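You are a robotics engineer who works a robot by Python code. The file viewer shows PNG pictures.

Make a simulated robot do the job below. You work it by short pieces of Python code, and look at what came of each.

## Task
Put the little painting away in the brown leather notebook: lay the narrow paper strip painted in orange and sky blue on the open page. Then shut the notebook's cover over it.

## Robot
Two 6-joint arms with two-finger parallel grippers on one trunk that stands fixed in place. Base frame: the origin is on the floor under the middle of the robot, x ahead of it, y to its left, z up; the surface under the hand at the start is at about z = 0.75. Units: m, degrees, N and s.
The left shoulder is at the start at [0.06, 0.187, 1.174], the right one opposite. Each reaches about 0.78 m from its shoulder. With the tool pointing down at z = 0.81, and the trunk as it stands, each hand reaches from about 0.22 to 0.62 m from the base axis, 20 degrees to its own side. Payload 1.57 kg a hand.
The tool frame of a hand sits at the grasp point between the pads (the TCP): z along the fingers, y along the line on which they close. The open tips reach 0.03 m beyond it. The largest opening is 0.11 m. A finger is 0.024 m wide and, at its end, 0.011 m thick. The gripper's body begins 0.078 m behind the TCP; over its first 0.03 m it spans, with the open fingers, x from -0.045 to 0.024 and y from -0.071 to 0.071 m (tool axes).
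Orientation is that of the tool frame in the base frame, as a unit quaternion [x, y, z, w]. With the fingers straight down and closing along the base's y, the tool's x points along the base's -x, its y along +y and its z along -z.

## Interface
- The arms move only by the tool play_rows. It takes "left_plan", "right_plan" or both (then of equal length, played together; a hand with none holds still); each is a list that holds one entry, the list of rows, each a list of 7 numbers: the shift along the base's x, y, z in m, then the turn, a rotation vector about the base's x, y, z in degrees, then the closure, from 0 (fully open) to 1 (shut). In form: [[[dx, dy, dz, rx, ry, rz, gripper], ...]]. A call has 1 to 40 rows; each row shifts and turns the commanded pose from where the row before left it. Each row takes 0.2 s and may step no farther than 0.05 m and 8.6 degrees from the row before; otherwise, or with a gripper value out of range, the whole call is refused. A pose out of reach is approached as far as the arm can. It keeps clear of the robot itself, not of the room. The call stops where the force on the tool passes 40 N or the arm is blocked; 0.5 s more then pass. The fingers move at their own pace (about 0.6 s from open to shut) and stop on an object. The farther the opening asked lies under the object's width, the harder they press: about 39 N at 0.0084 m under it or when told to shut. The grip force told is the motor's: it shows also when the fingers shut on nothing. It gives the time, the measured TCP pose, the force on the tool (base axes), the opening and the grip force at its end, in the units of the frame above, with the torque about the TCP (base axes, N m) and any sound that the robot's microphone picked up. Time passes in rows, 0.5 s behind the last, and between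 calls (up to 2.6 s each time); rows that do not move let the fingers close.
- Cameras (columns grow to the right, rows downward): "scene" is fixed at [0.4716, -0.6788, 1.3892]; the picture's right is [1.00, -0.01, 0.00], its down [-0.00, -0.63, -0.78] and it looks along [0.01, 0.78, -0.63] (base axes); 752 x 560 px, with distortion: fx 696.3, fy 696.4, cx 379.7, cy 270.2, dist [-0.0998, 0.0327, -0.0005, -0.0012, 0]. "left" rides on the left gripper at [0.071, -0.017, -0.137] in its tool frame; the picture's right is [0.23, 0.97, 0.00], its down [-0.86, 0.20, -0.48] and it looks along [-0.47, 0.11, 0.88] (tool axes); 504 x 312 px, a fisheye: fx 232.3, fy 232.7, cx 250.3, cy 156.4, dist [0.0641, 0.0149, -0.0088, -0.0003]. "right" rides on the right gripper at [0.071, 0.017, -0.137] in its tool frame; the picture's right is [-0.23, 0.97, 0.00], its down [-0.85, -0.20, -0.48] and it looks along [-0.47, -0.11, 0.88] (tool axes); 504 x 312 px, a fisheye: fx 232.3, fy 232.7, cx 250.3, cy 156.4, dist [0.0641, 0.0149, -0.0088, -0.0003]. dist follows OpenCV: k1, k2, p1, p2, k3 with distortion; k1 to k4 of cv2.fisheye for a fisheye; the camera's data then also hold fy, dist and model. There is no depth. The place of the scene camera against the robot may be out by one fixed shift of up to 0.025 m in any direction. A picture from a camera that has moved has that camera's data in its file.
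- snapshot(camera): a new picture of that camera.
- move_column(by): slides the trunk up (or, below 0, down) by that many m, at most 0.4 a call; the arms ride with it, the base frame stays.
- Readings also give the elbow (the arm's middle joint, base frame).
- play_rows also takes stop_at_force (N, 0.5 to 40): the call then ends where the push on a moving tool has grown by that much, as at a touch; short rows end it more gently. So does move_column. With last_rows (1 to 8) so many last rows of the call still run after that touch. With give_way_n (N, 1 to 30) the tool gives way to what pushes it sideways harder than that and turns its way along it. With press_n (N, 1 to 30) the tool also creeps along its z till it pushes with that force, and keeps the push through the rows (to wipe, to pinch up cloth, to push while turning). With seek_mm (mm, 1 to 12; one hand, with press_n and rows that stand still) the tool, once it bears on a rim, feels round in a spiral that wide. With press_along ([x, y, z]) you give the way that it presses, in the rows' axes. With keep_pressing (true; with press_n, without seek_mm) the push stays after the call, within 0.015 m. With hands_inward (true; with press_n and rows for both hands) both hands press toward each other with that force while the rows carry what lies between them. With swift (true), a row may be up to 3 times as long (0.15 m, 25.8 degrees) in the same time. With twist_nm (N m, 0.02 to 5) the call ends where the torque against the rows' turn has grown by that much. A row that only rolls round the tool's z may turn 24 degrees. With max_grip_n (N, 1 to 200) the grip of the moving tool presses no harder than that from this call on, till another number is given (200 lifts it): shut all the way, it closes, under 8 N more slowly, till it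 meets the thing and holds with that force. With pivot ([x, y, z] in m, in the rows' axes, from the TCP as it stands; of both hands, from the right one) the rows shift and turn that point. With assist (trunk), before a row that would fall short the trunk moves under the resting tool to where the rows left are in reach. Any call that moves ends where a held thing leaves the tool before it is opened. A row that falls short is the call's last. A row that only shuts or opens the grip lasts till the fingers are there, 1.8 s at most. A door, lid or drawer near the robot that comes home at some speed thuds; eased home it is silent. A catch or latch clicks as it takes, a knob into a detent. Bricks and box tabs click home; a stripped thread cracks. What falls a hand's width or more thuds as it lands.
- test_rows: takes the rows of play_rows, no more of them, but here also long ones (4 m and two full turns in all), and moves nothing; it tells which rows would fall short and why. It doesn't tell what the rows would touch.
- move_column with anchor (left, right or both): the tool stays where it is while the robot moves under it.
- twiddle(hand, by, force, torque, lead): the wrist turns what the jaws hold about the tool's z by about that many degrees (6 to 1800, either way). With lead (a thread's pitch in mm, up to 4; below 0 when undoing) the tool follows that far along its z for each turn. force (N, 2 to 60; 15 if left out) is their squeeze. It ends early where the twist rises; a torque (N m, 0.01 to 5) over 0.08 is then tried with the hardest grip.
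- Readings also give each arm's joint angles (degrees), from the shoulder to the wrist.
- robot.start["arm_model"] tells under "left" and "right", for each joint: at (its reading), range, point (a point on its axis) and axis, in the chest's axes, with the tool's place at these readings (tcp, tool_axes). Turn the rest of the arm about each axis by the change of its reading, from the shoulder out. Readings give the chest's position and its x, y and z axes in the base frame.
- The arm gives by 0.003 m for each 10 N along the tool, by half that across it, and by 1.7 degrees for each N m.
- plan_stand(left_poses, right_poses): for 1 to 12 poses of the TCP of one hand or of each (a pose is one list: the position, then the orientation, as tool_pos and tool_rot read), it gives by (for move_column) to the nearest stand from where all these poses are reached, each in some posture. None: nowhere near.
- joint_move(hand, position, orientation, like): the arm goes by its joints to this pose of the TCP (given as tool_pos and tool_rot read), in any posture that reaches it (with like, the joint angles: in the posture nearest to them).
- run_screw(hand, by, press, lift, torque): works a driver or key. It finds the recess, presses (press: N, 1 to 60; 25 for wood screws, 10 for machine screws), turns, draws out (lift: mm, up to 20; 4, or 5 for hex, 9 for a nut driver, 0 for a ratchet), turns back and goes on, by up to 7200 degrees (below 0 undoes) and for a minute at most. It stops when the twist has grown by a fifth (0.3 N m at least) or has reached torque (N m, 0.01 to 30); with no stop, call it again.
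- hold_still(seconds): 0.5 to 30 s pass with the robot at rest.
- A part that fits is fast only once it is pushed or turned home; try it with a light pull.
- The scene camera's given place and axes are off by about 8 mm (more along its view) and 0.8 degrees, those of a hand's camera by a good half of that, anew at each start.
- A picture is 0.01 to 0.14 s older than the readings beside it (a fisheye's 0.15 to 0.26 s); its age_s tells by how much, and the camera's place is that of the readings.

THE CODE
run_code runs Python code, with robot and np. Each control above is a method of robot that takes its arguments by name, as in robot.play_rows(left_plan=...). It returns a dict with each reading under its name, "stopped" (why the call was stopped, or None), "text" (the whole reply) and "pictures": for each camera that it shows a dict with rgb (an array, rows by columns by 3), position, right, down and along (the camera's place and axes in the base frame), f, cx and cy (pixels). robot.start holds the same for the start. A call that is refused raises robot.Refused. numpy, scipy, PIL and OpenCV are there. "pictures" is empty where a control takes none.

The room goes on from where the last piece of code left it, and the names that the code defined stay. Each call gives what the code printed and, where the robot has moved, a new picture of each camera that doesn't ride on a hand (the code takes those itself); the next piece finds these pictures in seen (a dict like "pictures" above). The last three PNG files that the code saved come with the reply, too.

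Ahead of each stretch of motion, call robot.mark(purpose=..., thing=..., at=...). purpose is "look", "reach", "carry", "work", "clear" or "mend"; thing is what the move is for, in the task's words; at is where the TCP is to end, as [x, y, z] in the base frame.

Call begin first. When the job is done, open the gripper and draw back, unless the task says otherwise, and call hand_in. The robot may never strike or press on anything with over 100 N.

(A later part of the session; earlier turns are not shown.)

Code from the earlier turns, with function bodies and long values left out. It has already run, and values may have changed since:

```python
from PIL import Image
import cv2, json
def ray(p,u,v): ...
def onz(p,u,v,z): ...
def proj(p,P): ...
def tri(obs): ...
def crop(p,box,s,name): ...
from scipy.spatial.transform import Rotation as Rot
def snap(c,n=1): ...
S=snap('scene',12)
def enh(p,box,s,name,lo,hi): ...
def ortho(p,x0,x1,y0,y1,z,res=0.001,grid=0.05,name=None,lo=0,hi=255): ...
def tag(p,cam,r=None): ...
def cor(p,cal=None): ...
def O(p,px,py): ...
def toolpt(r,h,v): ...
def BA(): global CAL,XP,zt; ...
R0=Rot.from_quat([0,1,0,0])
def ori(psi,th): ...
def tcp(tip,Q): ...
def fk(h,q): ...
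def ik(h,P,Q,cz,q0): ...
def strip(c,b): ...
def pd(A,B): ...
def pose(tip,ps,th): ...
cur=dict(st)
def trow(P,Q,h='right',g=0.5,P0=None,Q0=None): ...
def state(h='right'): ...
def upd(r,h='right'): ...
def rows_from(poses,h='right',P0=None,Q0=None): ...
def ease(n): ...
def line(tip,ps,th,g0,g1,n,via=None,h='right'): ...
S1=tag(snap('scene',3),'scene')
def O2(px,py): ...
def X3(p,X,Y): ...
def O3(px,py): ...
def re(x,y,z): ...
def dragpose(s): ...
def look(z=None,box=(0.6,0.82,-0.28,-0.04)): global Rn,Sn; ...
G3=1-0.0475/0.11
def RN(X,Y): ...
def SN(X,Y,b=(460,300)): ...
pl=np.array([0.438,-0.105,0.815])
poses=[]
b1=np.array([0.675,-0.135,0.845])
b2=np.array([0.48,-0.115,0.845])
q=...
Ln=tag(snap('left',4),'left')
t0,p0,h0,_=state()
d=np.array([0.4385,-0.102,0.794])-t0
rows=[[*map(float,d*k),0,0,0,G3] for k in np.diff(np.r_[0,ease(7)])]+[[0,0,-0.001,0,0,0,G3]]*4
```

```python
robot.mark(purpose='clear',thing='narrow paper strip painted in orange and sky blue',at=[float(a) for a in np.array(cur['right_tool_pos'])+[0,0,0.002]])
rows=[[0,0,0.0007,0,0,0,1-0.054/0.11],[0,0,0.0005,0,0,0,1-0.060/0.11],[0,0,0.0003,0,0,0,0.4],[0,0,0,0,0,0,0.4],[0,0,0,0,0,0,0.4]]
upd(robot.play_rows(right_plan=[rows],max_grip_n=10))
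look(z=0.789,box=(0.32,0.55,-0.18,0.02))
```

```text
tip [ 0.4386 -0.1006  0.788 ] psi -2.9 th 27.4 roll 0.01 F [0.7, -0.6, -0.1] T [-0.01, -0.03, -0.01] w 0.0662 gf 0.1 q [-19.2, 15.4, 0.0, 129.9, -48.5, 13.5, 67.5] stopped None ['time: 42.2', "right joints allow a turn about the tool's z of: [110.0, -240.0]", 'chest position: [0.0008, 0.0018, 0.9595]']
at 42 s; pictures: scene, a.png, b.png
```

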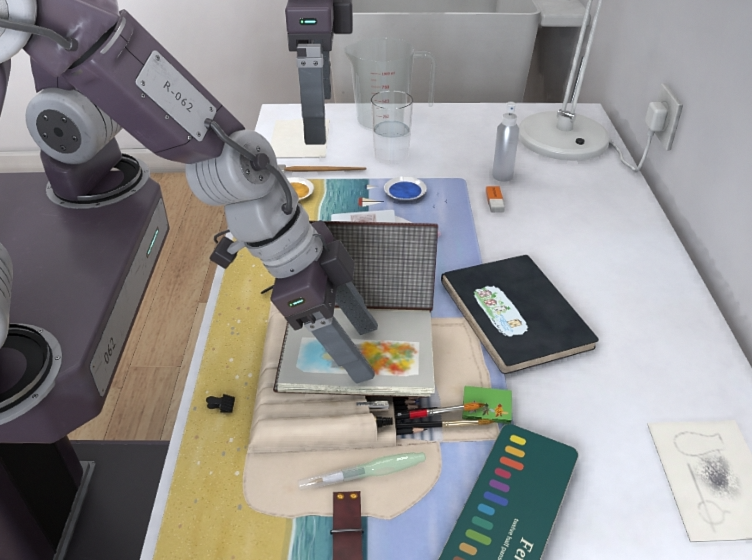

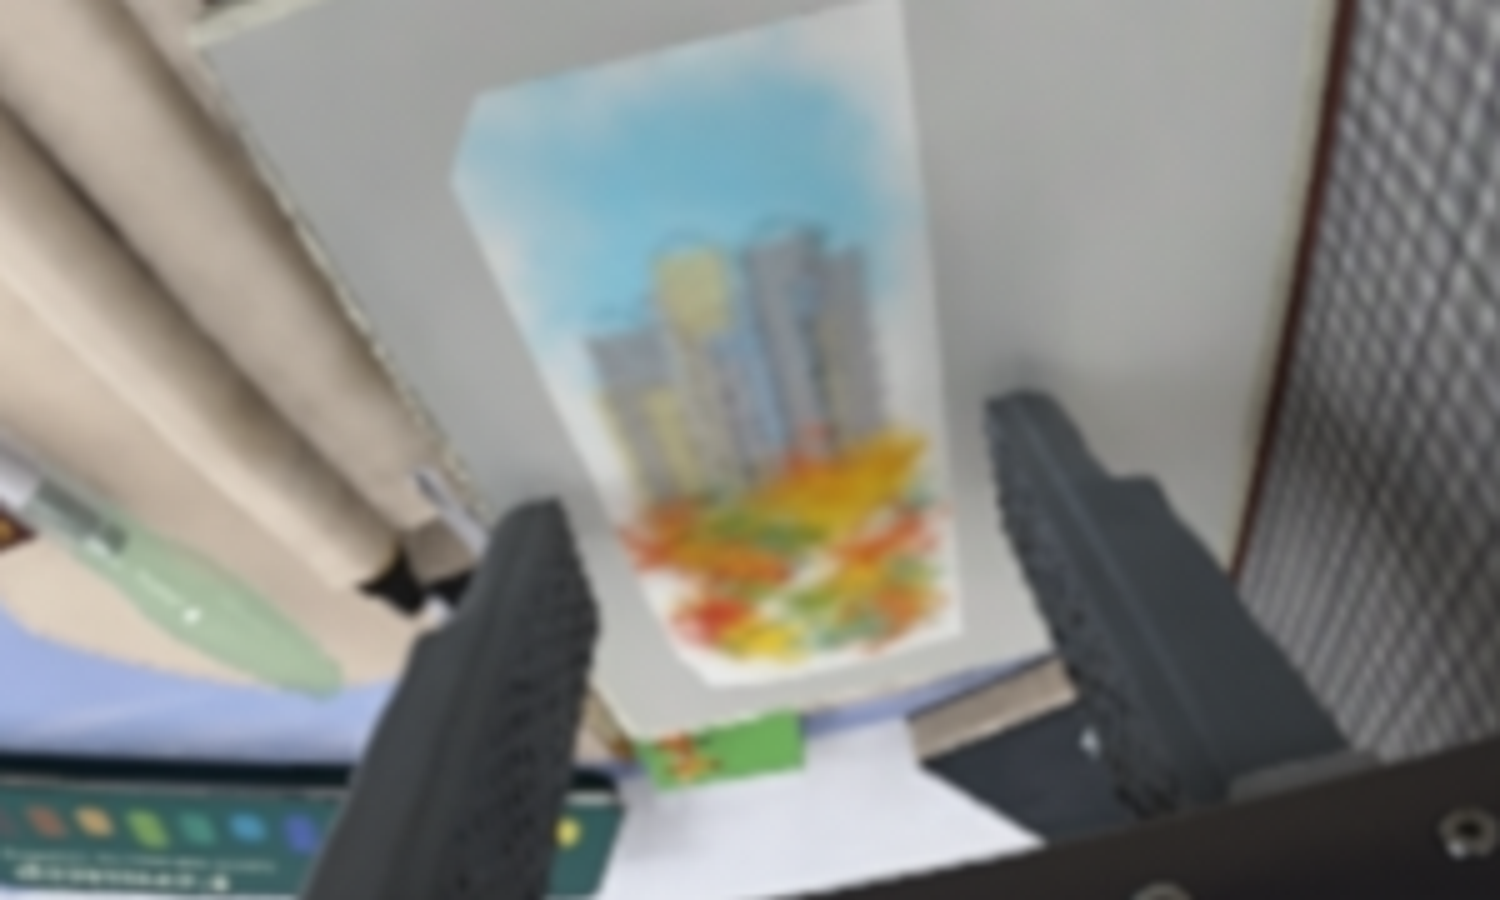

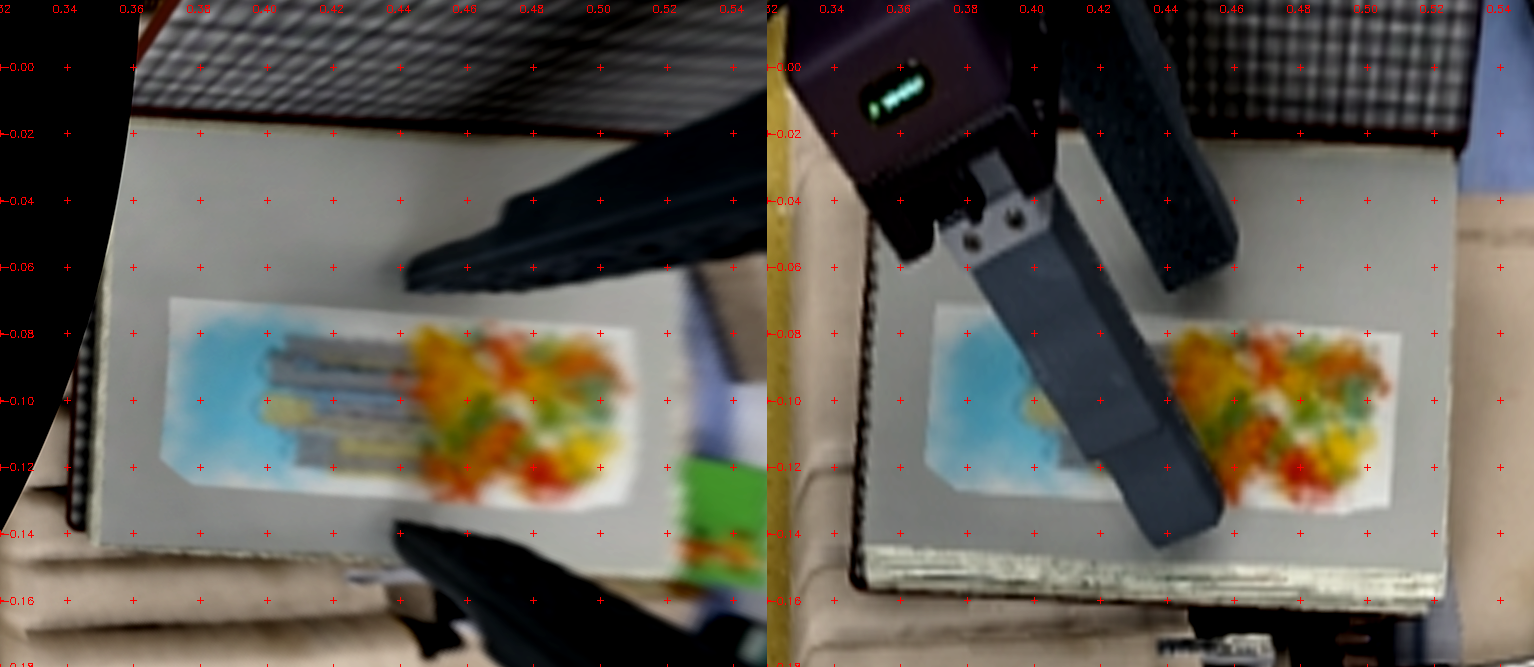

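```python
R6,S6=Rn,Sn
YAW=-3.0;Rz=Rot.from_euler('z',YAW,degrees=True)
def QC(b): return Rz*Rot.from_euler('x',b,degrees=True)*R0
H=np.array([0.440,-0.0185,0.7895]);LC=0.1285
def E(g): return H+Rz.apply([0,-LC*np.sin(np.radians(g)),LC*np.cos(np.radians(g))])
def handpts(P,Q,w):
    pts=[[x,s*(w/2+y),z] for x in(-.012,.012) for s in(-1,1) for y,z in((0,.03),(.011,.03),(0,.015),(.011,.015),(0,0),(.018,0),(.02,-.04),(.025,-.078))]
    pts+=[[x,y,z] for x in(-.045,0,.024) for y in(-.071,0,.071) for z in(-.078,-.11,-.14)]+[[.09,.035,-.13],[.07,.035,-.12]]
    return P+Q.apply(pts)
def dcover(pts,g=0):
    l=(Rz*Rot.from_euler('x',g,degrees=True)).inv().apply(pts-H)
    return np.linalg.norm(np.maximum(np.abs(l-[0,0,LC/2])-[0.092,0.002,LC/2],0),axis=1).min()
P0=np.array(cur['right_tool_pos']);Q0=Rot.from_quat(cur['right_tool_rot']);M0=P0+Q0.apply([0,0,.03])
Q1=QC(25);M1=E(0)-Q1.apply([0,0.001,0.014]);b1=M0+[0,-0.002,0.07];b2=np.array([0.44,-0.095,0.962])
poses=[];q=cur['right_joint angles'];rv=(Q1*Q0.inv()).as_rotvec()
LP=handpts(np.array(cur['left_tool_pos']),Rot.from_quat(cur['left_tool_rot']),0.11)
for s in ease(14):
    M=(1-s)**3*M0+3*s*(1-s)**2*b1+3*s*s*(1-s)*b2+s**3*M1;Q=Rot.from_rotvec(rv*s**1.3)*Q0;P=M-Q.apply([0,0,.03]);w=0.066-0.031*np.clip((s-0.2)/0.6,0,1)
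    poses.append((P,Q,1-w/0.11));q,e,js=ik('right',P,Q,0.959,q);hp=handpts(P,Q,w)
    print(M,q.round(0),round(e,1),'cover %.3f left %.3f low %.3f'%(dcover(hp),np.linalg.norm(hp[:,None]-LP[None],axis=2).min(),hp[:,2].min()))
rows=rows_from(poses);print(np.abs(rows).max(0),robot.test_rows(right_plan=[rows])['text'])
if min(dcover(handpts(P,Q,0.11*(1-g))) for P,Q,g in poses)>0.008:
    robot.mark(purpose='reach',thing="notebook's cover",at=[float(a) for a in E(0)-Q1.apply([0,0.003,0.015])])
    upd(robot.play_rows(right_plan=[rows]))
    look(z=0.789,box=(0.32,0.55,-0.18,0.02))
    def overlay(g,name='a.png'):
        im=cv2.resize(Rn['rgb'],None,fx=3,fy=3,interpolation=cv2.INTER_CUBIC)
        for X in(E(g),H):
            for a in np.linspace(-.09,.09,7):
                u_,v_=proj(cor(Rn),X+Rz.apply([a,0,0]))[0];cv2.circle(im,(int((u_+.5)*3),int((v_+.5)*3)),3,(0,255,0),-1)
        Image.fromarray(im).save(name)
    overlay(0)
```

```text
[ 0.4492 -0.1012  0.7967] [-19.  16.   0. 130. -47.  14.  66.] 0.0 cover 0.009 left 0.079 low 0.791
[ 0.4491 -0.1013  0.8054] [-19.  14.   0. 129. -37.  15.  56.] 0.0 cover 0.010 left 0.080 low 0.800
[ 0.4488 -0.1013  0.8193] [-17.  12.   0. 127. -24.  18.  42.] 0.0 cover 0.012 left 0.079 low 0.813
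[ 0.4483 -0.1007  0.8373] [-16.  10.   0. 124. -12.  23.  29.] 0.0 cover 0.018 left 0.078 low 0.830
[ 0.4473 -0.099   0.8581] [-14.   8.   0. 120.  -3.  30.  19.] 0.0 cover 0.032 left 0.081 low 0.850
[ 0.446  -0.0956  0.8798] [-12.   7.   0. 114.   4.  38.  12.] 0.0 cover 0.033 left 0.080 low 0.871
[ 0.4446 -0.0901  0.9001] [-10.   7.   0. 109.   9.  46.   8.] 0.0 cover 0.033 left 0.078 low 0.890
[ 0.4431 -0.0821  0.9169] [ -8.   9.   0. 103.  13.  53.   5.] 0.0 cover 0.029 left 0.077 low 0.907
[ 0.4418 -0.0718  0.9288] [-7. 11.  0. 98. 16. 60.  4.] 0.0 cover 0.027 left 0.070 low 0.918
[ 0.4408 -0.0599  0.935 ] [-7. 13.  0. 94. 19. 64.  3.] 0.0 cover 0.028 left 0.064 low 0.924
[ 0.4401 -0.0475  0.9363] [-7. 15.  0. 91. 22. 68.  2.] 0.0 cover 0.026 left 0.058 low 0.925
[ 0.4398 -0.0363  0.9344] [-7. 17.  0. 89. 24. 70.  2.] 0.0 cover 0.023 left 0.052 low 0.923
[ 0.4397 -0.0283  0.9316] [-7. 19.  0. 88. 26. 70.  2.] 0.0 cover 0.021 left 0.048 low 0.920
[ 0.4396 -0.0253  0.9303] [-7. 19.  0. 87. 26. 71.  2.] 0.0 cover 0.021 left 0.046 low 0.918
[0.0007 0.0111 0.022  3.0258 3.0036 0.6941 0.6818] every row is in reach
tip [ 0.4289 -0.0269  0.9326] psi -3.0 th -0.3 roll 24.95 F [0.1, -0.2, 0.3] T [-0.01, 0.02, 0.03] w 0.0361 gf 0.0 q [-6.9, 19.4, 0.0, 86.5, 26.1, 71.6, 2.1] stopped None ['time: 45.4', "right joints allow a turn about the tool's z of: [170.0, -170.0]", 'chest position: [0.001, 0.0017, 0.9595]']
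at 45 s; pictures: scene, b.png, a.png
```

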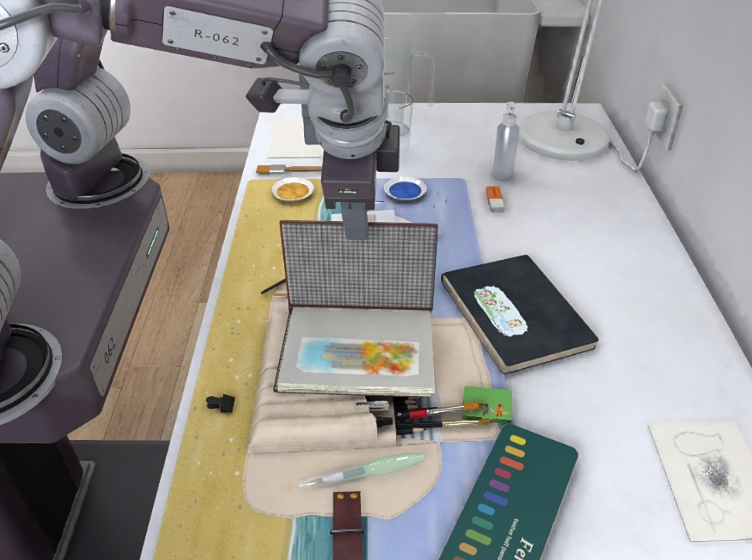

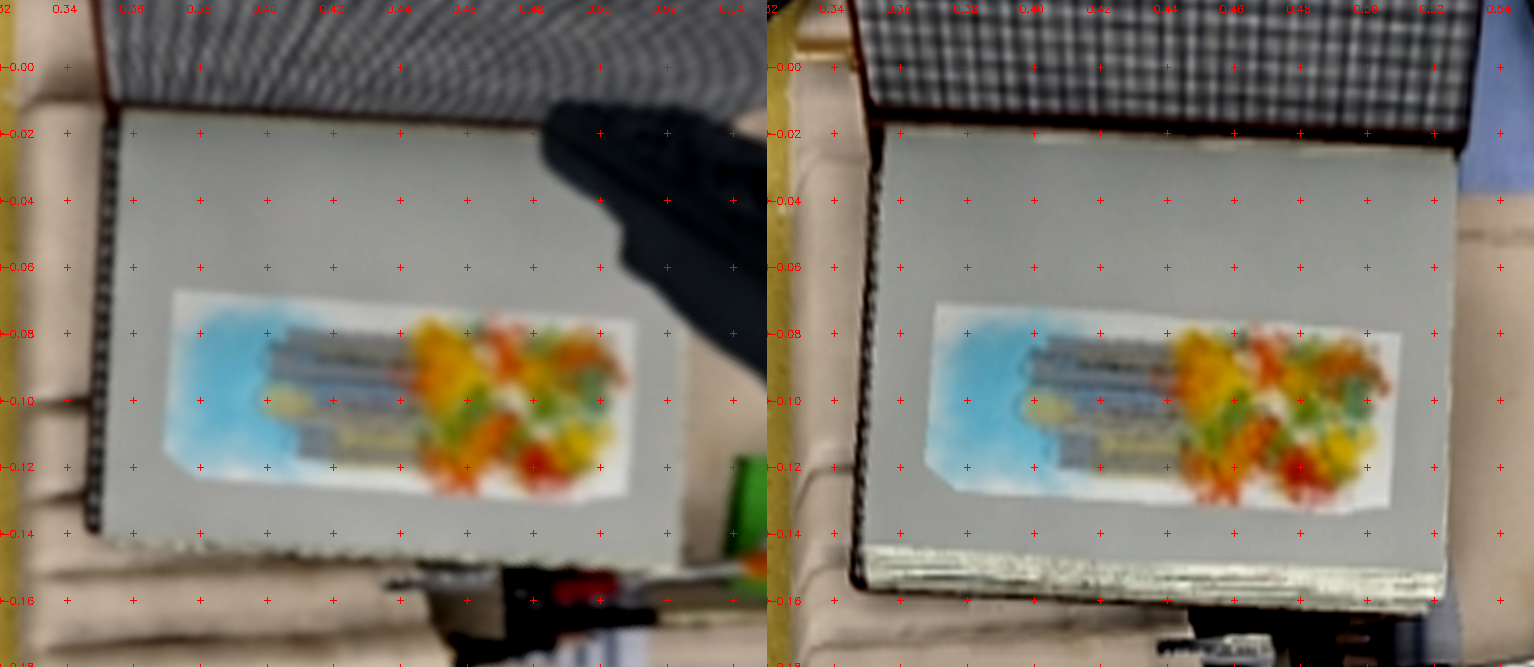

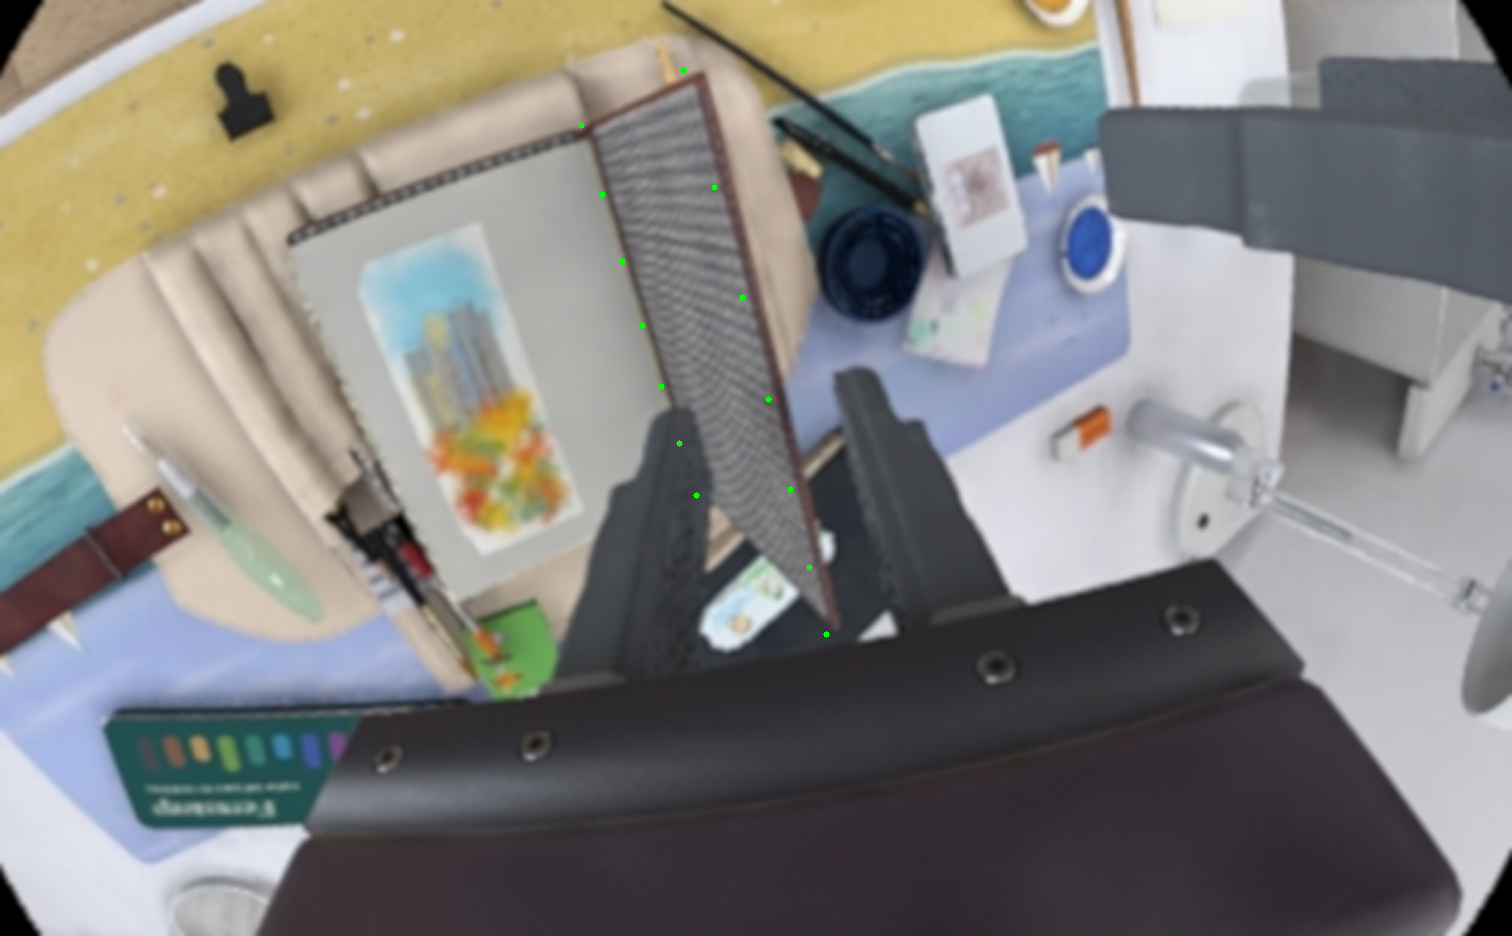

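```python
a=tri([X3(cor(Rn),703,72),(cor(S1),279.5,221)]);b=tri([X3(cor(Rn),837,632),(cor(S1),437.3,224.5)]);print(a,b)
H=np.array([0.440,-0.0157,0.7895]);LC=0.128
def beta(g): return 25+30*(g/82)**1.3
def covpose(g,d=0.015,b=None):
    b=beta(g) if b is None else b;Q=QC(b);ey=-d*np.tan(np.radians(g-b))/2
    return E(g)-Q.apply([0,ey,0.03-d]),Q
W=0.019;GW=1-W/0.11
P0=np.array(cur['right_tool_pos']);Pin,Qin=covpose(0)
poses=[(P0+(Pin-P0)*s,Qin,1-(0.035+(W-0.035)*s)/0.11) for s in ease(5)]+[(*covpose(50*s),GW) for s in ease(13)]
rows=rows_from(poses);print(np.abs(rows).max(0),robot.test_rows(right_plan=[rows])['text'])
if np.linalg.norm(((a[0]+b[0])/2-E(0))[1:])<0.005:
    robot.mark(purpose='work',thing="notebook's cover",at=[float(x) for x in covpose(82)[0]])
    upd(robot.play_rows(right_plan=[rows]))
    look();overlay(50);Ln=tag(snap('left',3),'left');crop(Ln,(0,0,260,200),5,'b.png')
```

```text
(array([ 0.3501, -0.0075,  0.9134]), [0.0015, 0.0015]) (array([ 0.5303, -0.0198,  0.9176]), [0.0013, 0.0013])
[0.0006 0.0117 0.0089 1.9875 0.2854 0.1282 0.8273] every row is in reach
tip [ 0.4228 -0.1012  0.8616] psi -2.9 th 0.2 roll 40.75 F [0.4, -0.2, 0.9] T [0.02, -0.04, 0.0] w 0.0195 gf 0.0 q [14.1, 26.5, 0.0, 102.2, 43.8, 67.8, -34.4] stopped None ['time: 50.0', "right joints allow a turn about the tool's z of: [200.0, -130.0]", 'chest position: [0.0011, 0.0013, 0.9595]']
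at 50 s; pictures: scene, a.png, b.png
```

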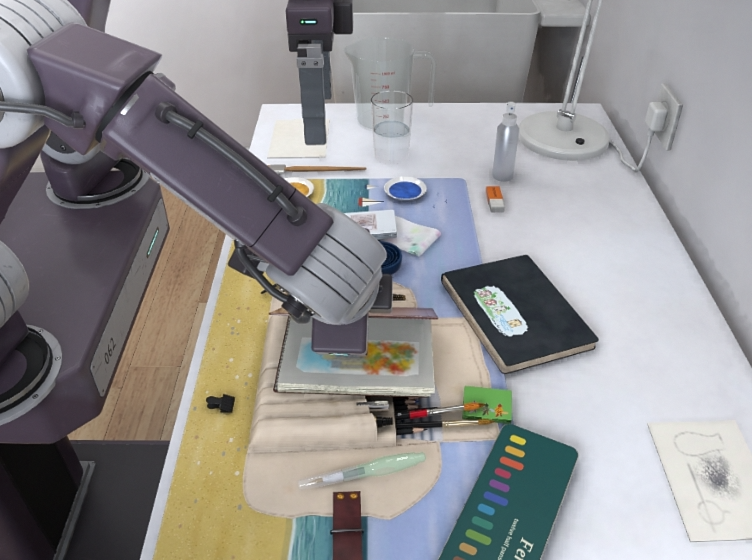

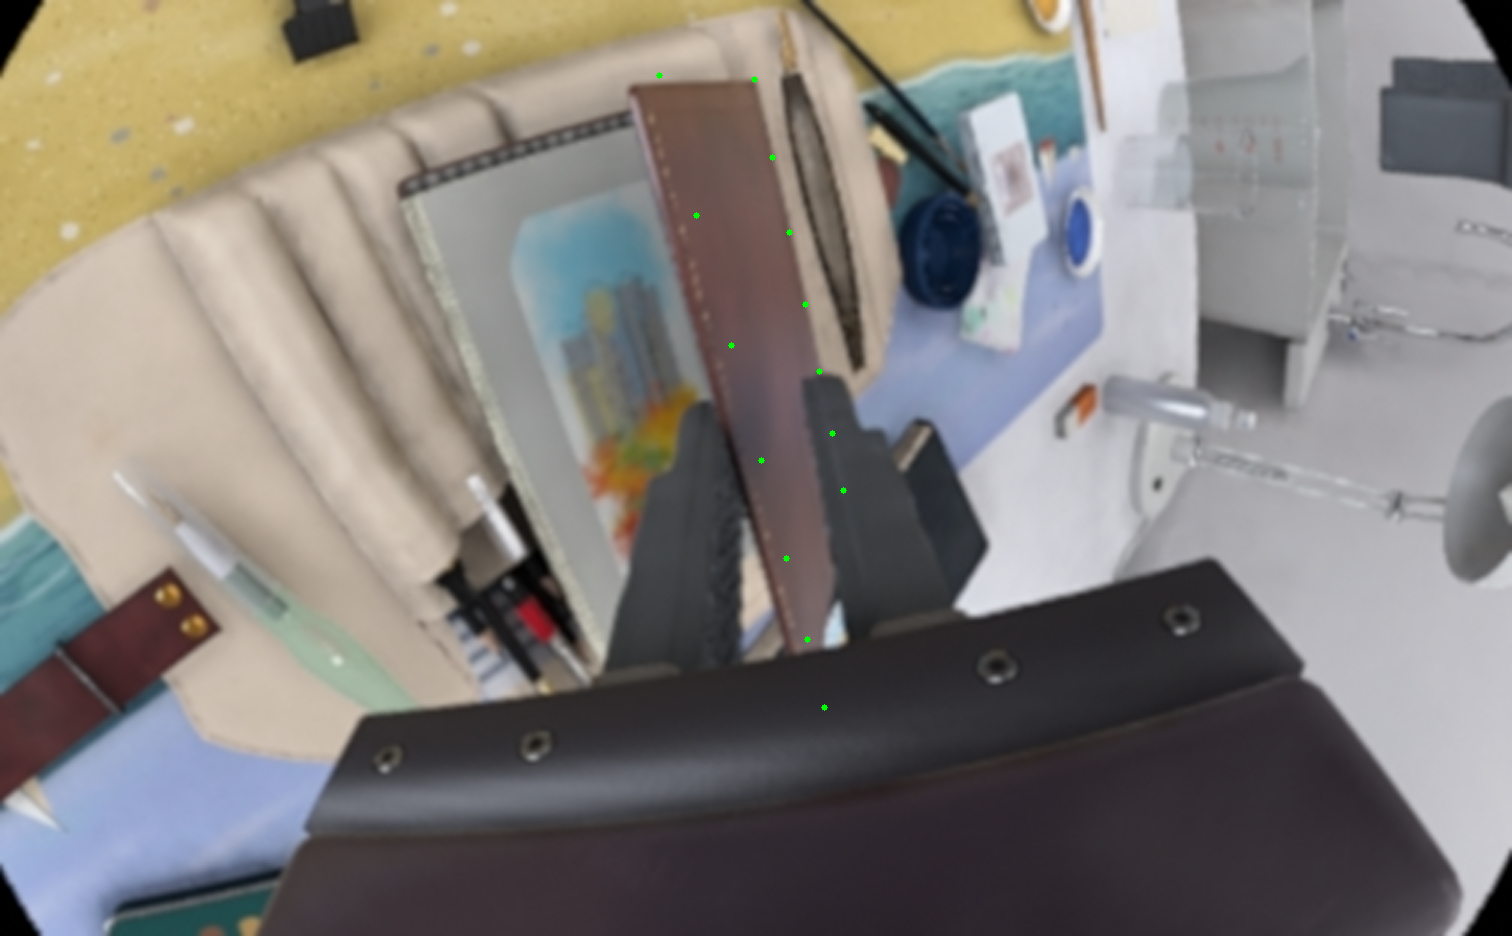

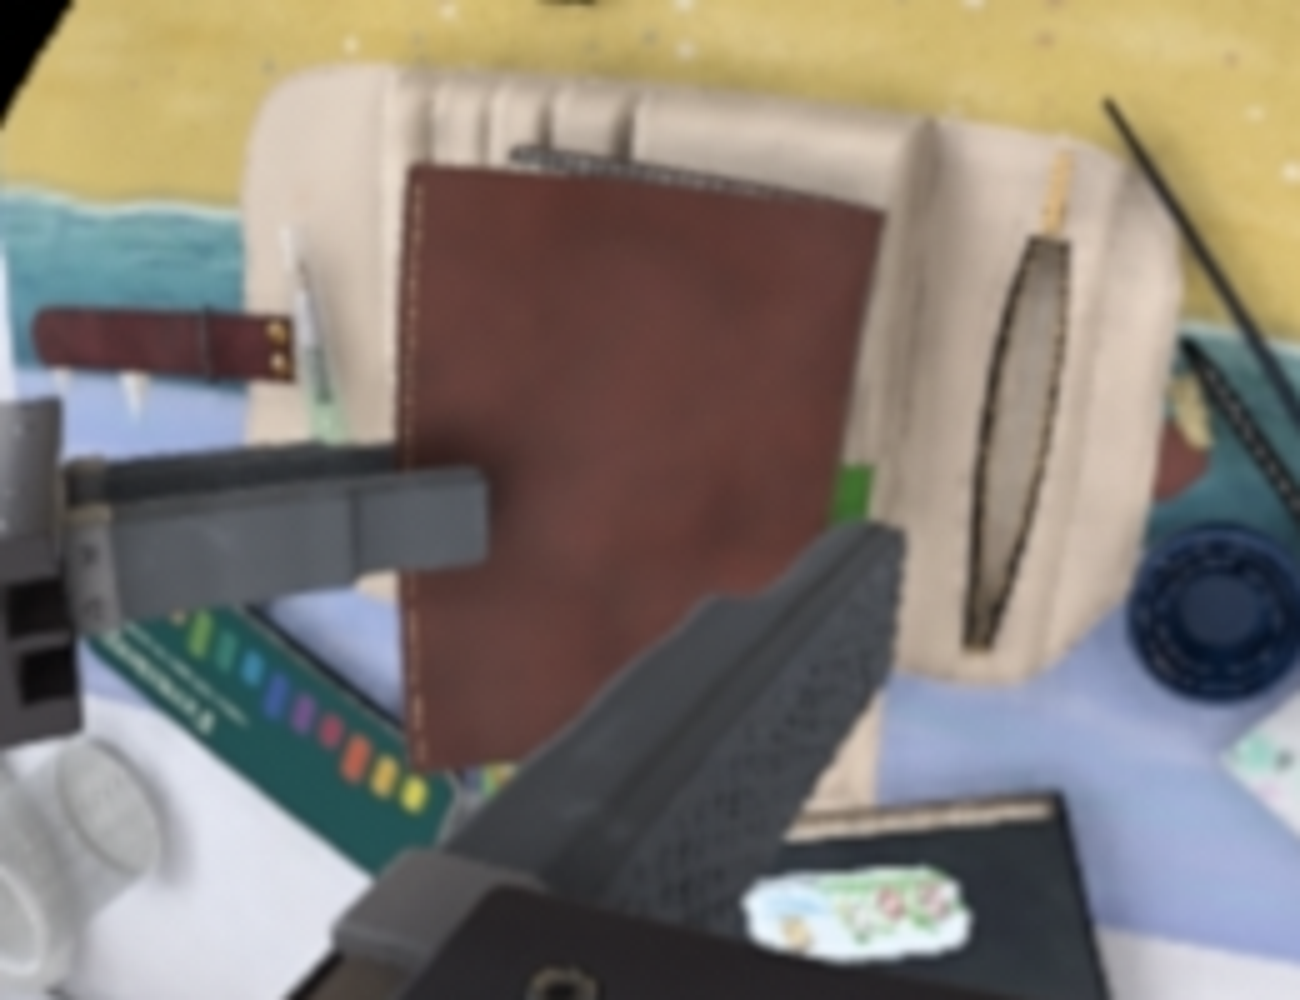

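```python
def nb(X): l=Rz.inv().apply(X-H);return np.array([l[0],-l[1],X[2]])
c,e=tri([X3(cor(Rn),630,88),(cor(Ln),411/5-.5,166/5-.5)]);print(nb(c),e,np.hypot(nb(c)[1],c[2]-0.788))
def Apt(): return np.array(cur['right_tool_pos'])+Rot.from_quat(cur['right_tool_rot']).apply([0,-cur['right_gripper_width']/2,0.03])
def Apose(r,z,b):
    Q=QC(b);X=H+Rz.apply([0,-r,0]);X[2]=z;return X-Q.apply([0,-cur['right_gripper_width']/2,0.03]),Q
A0=nb(Apt());rad0=np.hypot(A0[1],A0[2]-H[2]);g0=np.arctan2(A0[1],A0[2]-H[2])
rad1=np.hypot(0.119,0.8045-H[2]);g1=np.arctan2(0.119,0.8045-H[2]);poses=[]
for s in ease(11):
    r_=rad0+(rad1-rad0)*s;g=g0+(g1-g0)*s;poses.append((*Apose(r_*np.sin(g),H[2]+r_*np.cos(g),40.75+(53-40.75)*s),GW))
rows=rows_from(poses);print(A0,rad0,robot.test_rows(right_plan=[rows])['text'])
upd(robot.play_rows(right_plan=[rows]));print(nb(Apt()))
look();Ln=tag(snap('left',3),'left');crop(Ln,(0,0,260,200),5,'b.png')
```

```text
[-0.0891  0.1044  0.8698] [0.0001, 0.0001] 0.13264422372541354
[-0.0007  0.0937  0.8553] 0.11449058166308758 every row is in reach
tip [ 0.4218 -0.1282  0.8132] psi -3.2 th -0.1 roll 52.98 F [0.0, -0.1, -0.5] T [0.02, -0.01, 0.01] w 0.0195 gf 0.5 q [23.7, 40.6, 0.0, 101.0, 51.5, 72.5, -52.4] stopped None ['time: 52.5', "right joints allow a turn about the tool's z of: [220.0, -120.0]", 'chest position: [0.0009, -0.0011, 0.9597]']
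[-0.0003  0.1192  0.8055]
at 53 s; pictures: scene, a.png, b.png
```

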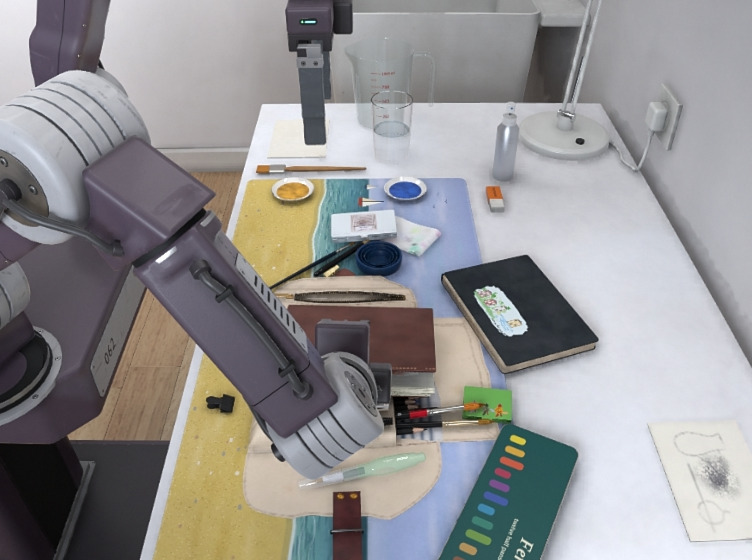

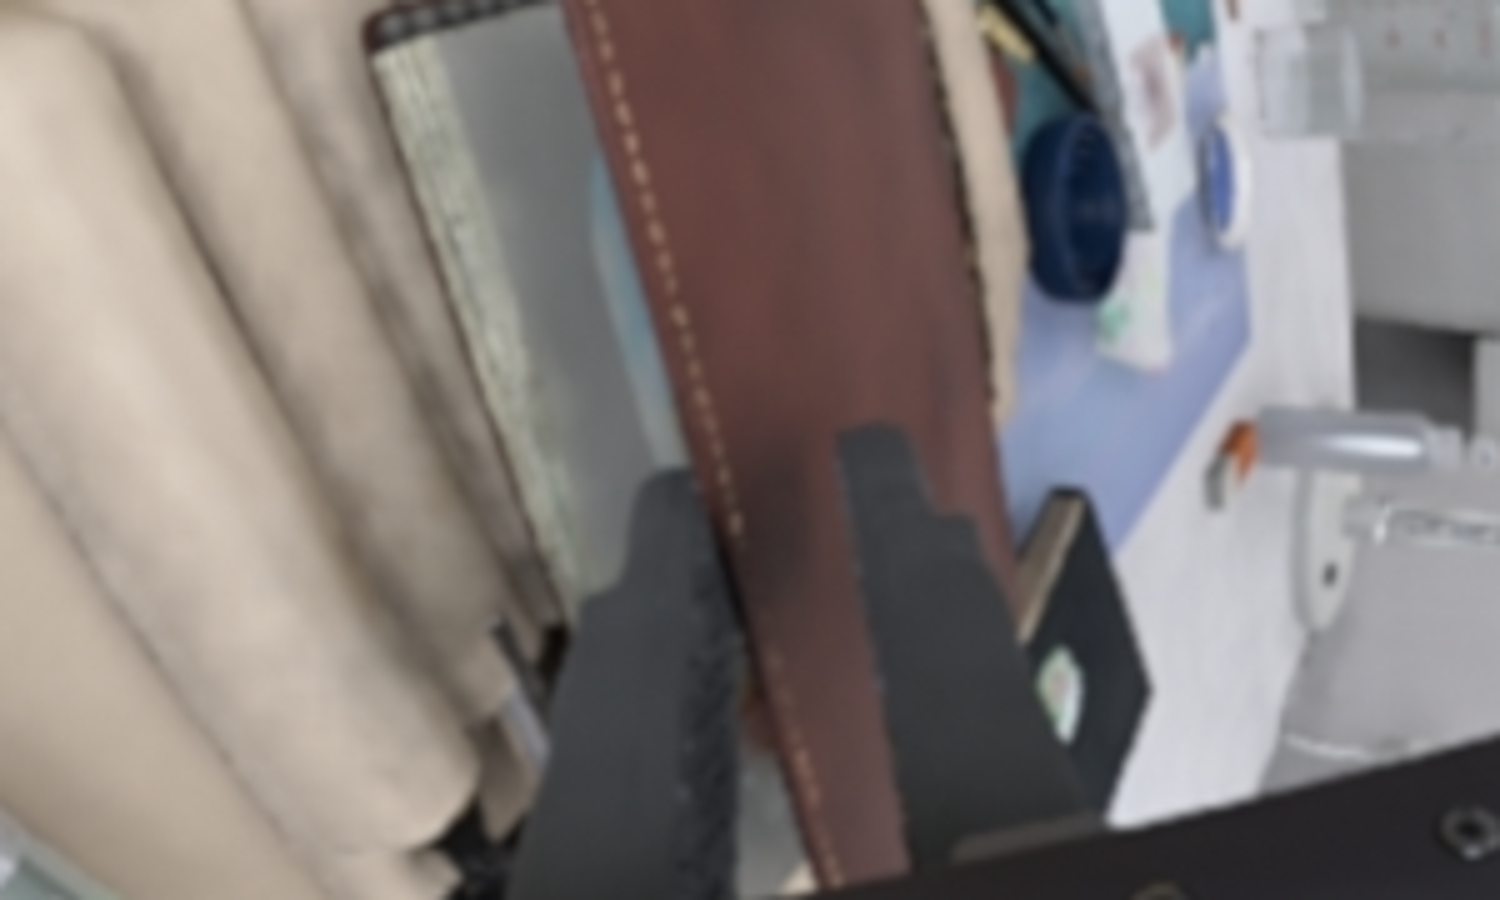

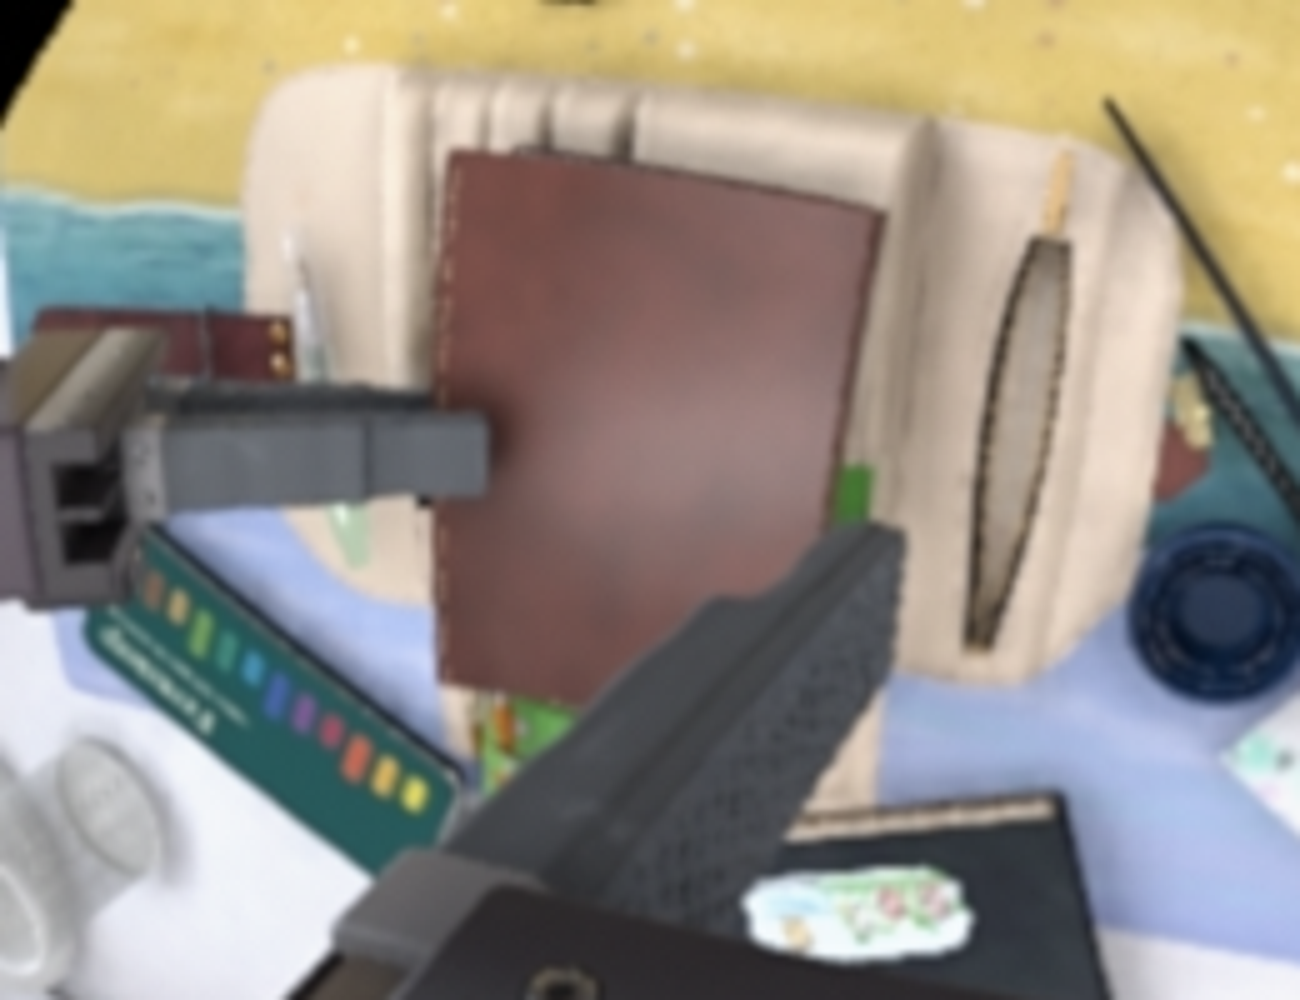

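```python
wp=[(0.1205,0.803),(0.1225,0.8008),(0.125,0.7995),(0.1275,0.7982),(0.1295,0.7968),(0.1315,0.7955),(0.1335,0.7945),(0.136,0.794),(0.139,0.794),(0.143,0.795)]
rows=rows_from([(*Apose(r_,z_,53),GW) for r_,z_ in wp])
robot.mark(purpose='work',thing="notebook's cover",at=[float(x) for x in Apose(*wp[-1],53)[0]])
upd(robot.play_rows(right_plan=[rows],stop_at_force=4));print(nb(Apt()))
look();crop(Rn,(0,0,504,312),3,'a.png');Ln=tag(snap('left',3),'left');crop(Ln,(0,0,260,200),5,'b.png')
```

```text
tip [ 0.4212 -0.1514  0.8025] psi -2.8 th 0.4 roll 52.88 F [-0.4, -0.2, 0.6] T [-0.03, 0.0, -0.02] w 0.0195 gf 0.2 q [26.8, 43.5, 0.0, 98.1, 49.4, 74.1, -54.1] stopped None ['time: 55.0', "right joints allow a turn about the tool's z of: [220.0, -110.0]", 'chest position: [0.0008, -0.0011, 0.9597]', 'heard: thud']
[0.0004 0.1424 0.7947]
at 55 s; pictures: scene, a.png, b.png
```

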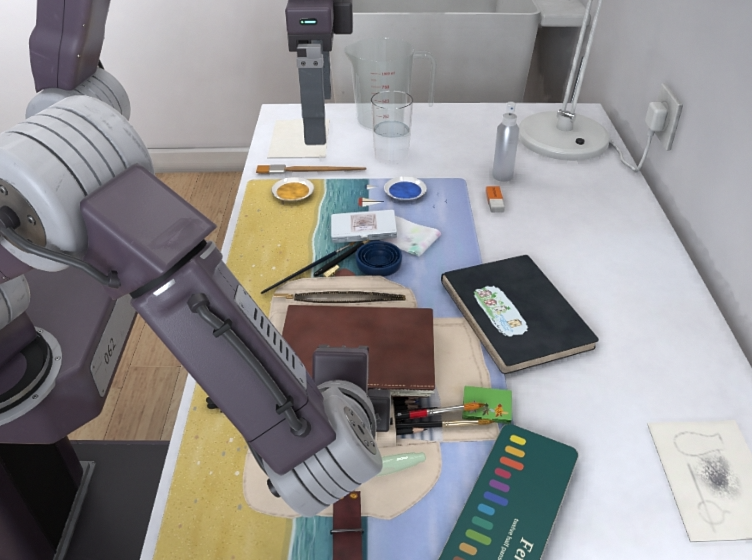

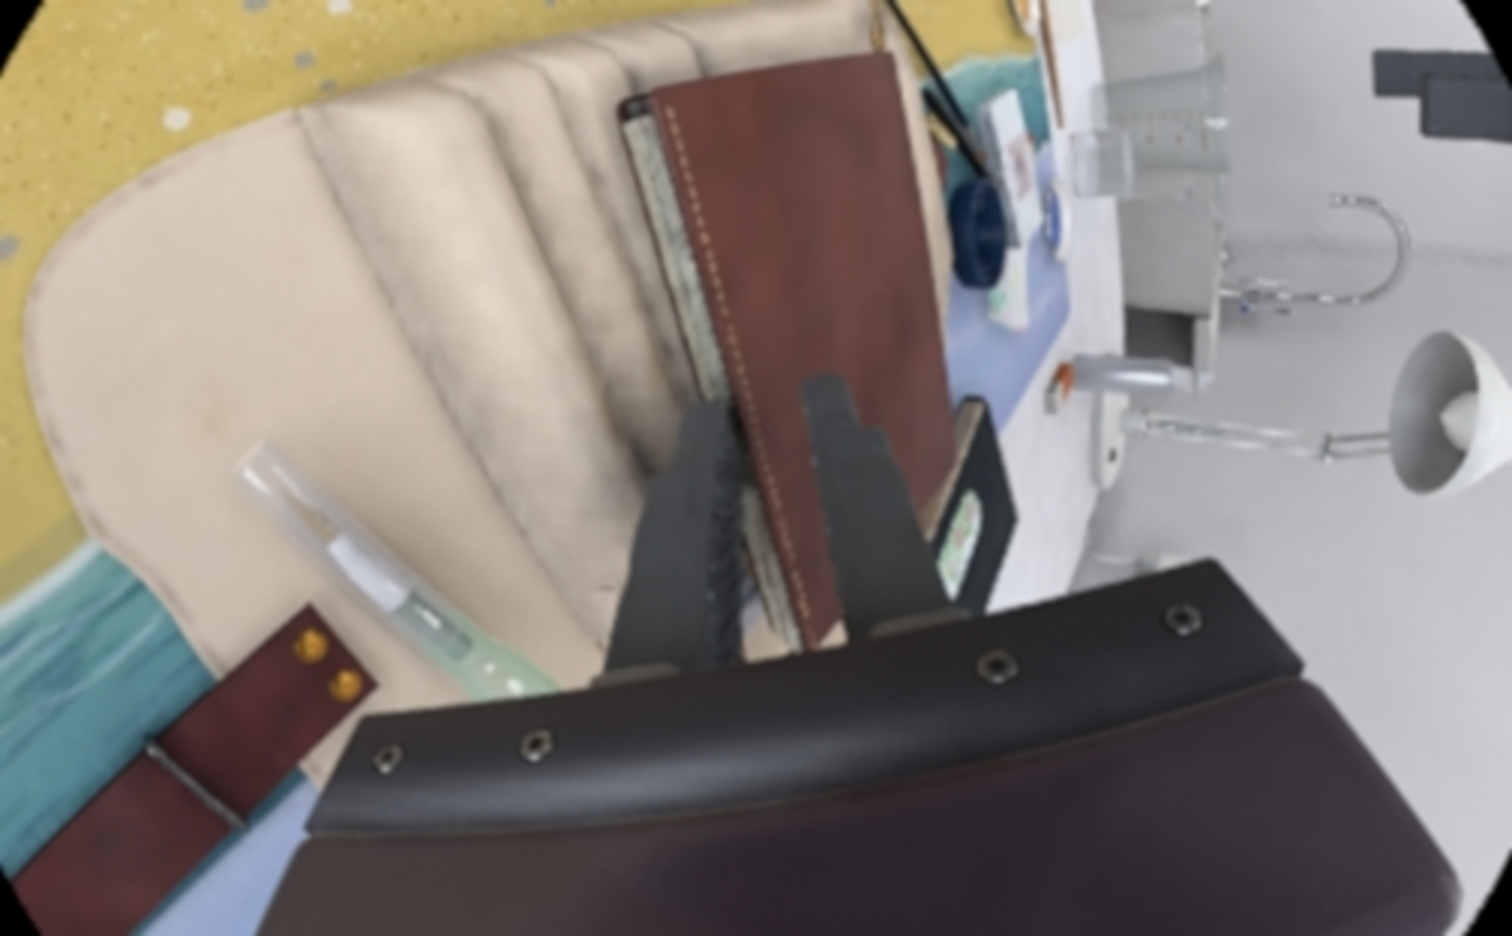

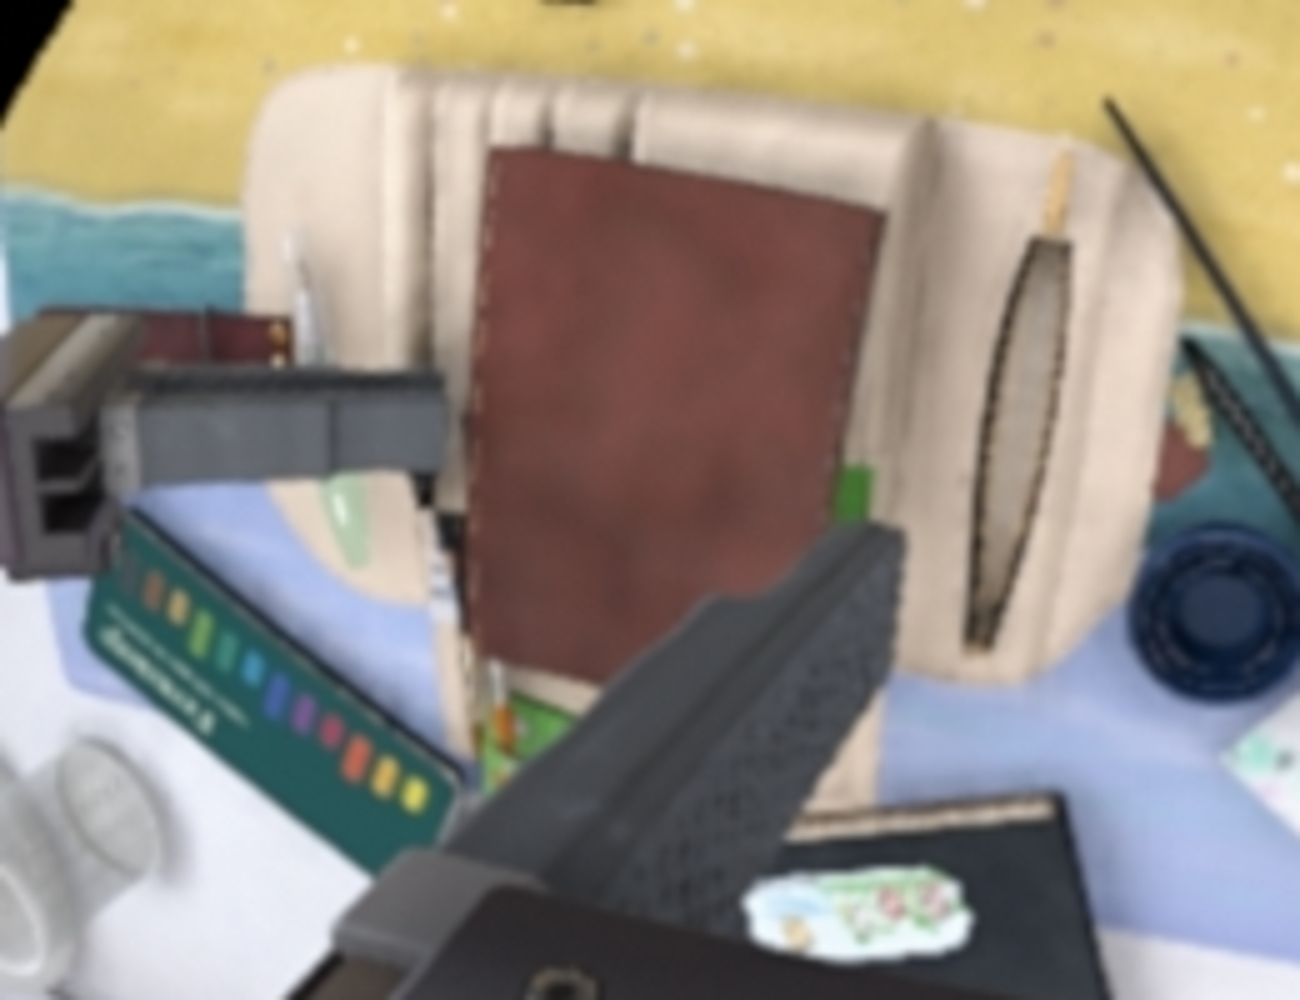

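```python
c,e=tri([X3(cor(Rn),649,93),(cor(Ln),490/5-.5,147/5-.5)]);print('cover corner',nb(c),e)
c,e=tri([X3(cor(Rn),893,52),(cor(Ln),886/5-.5,211/5-.5)]);print('spine corner',nb(c),e)
P0=np.array(cur['right_tool_pos']);Q0=Rot.from_quat(cur['right_tool_rot']);P1=np.array([0.36,-0.245,0.99]);via=P0+[0,-0.05,0.08];rv=(R0*Q0.inv()).as_rotvec()
poses=[((1-s)**2*P0+2*s*(1-s)*via+s*s*P1,Rot.from_rotvec(rv*s)*Q0,GW*(1-np.clip((s-0.2)/0.6,0,1))) for s in ease(12)]
rows=rows_from(poses);print(np.abs(rows).max(0),robot.test_rows(right_plan=[rows])['text'])
robot.mark(purpose='clear',thing='brown leather notebook',at=[float(x) for x in P1])
upd(robot.play_rows(right_plan=[rows],max_grip_n=200))
look();crop(Rn,(0,0,504,312),3,'a.png');crop(Sn,(250,280,480,440),6,'b.png')
Image.fromarray(np.clip(np.abs(Sn['f32']-S['f32'])*3,0,255).astype(np.uint8)).save('c.png')
```

```text
cover corner [-0.0894  0.1352  0.7892] [0.0001, 0.0001]
spine corner [-0.0912 -0.0016  0.7875] [0.0001, 0.0001]
[0.0117 0.0094 0.0211 6.5465 0.1912 0.3384 0.8273] every row is in reach
tip [ 0.3457 -0.2457  0.9588] psi 0.1 th -0.1 roll 0.00 F [0.4, -0.4, 0.4] T [0.02, 0.0, -0.02] w 0.1102 gf 0.1 q [10.9, 3.3, 0.0, 96.5, -0.1, 80.2, -10.9] stopped None ['time: 57.9', "right joints allow a turn about the tool's z of: [180.0, -160.0]", 'chest position: [0.0004, -0.0008, 0.9597]']
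at 58 s; pictures: scene, a.png, b.png, c.png
```

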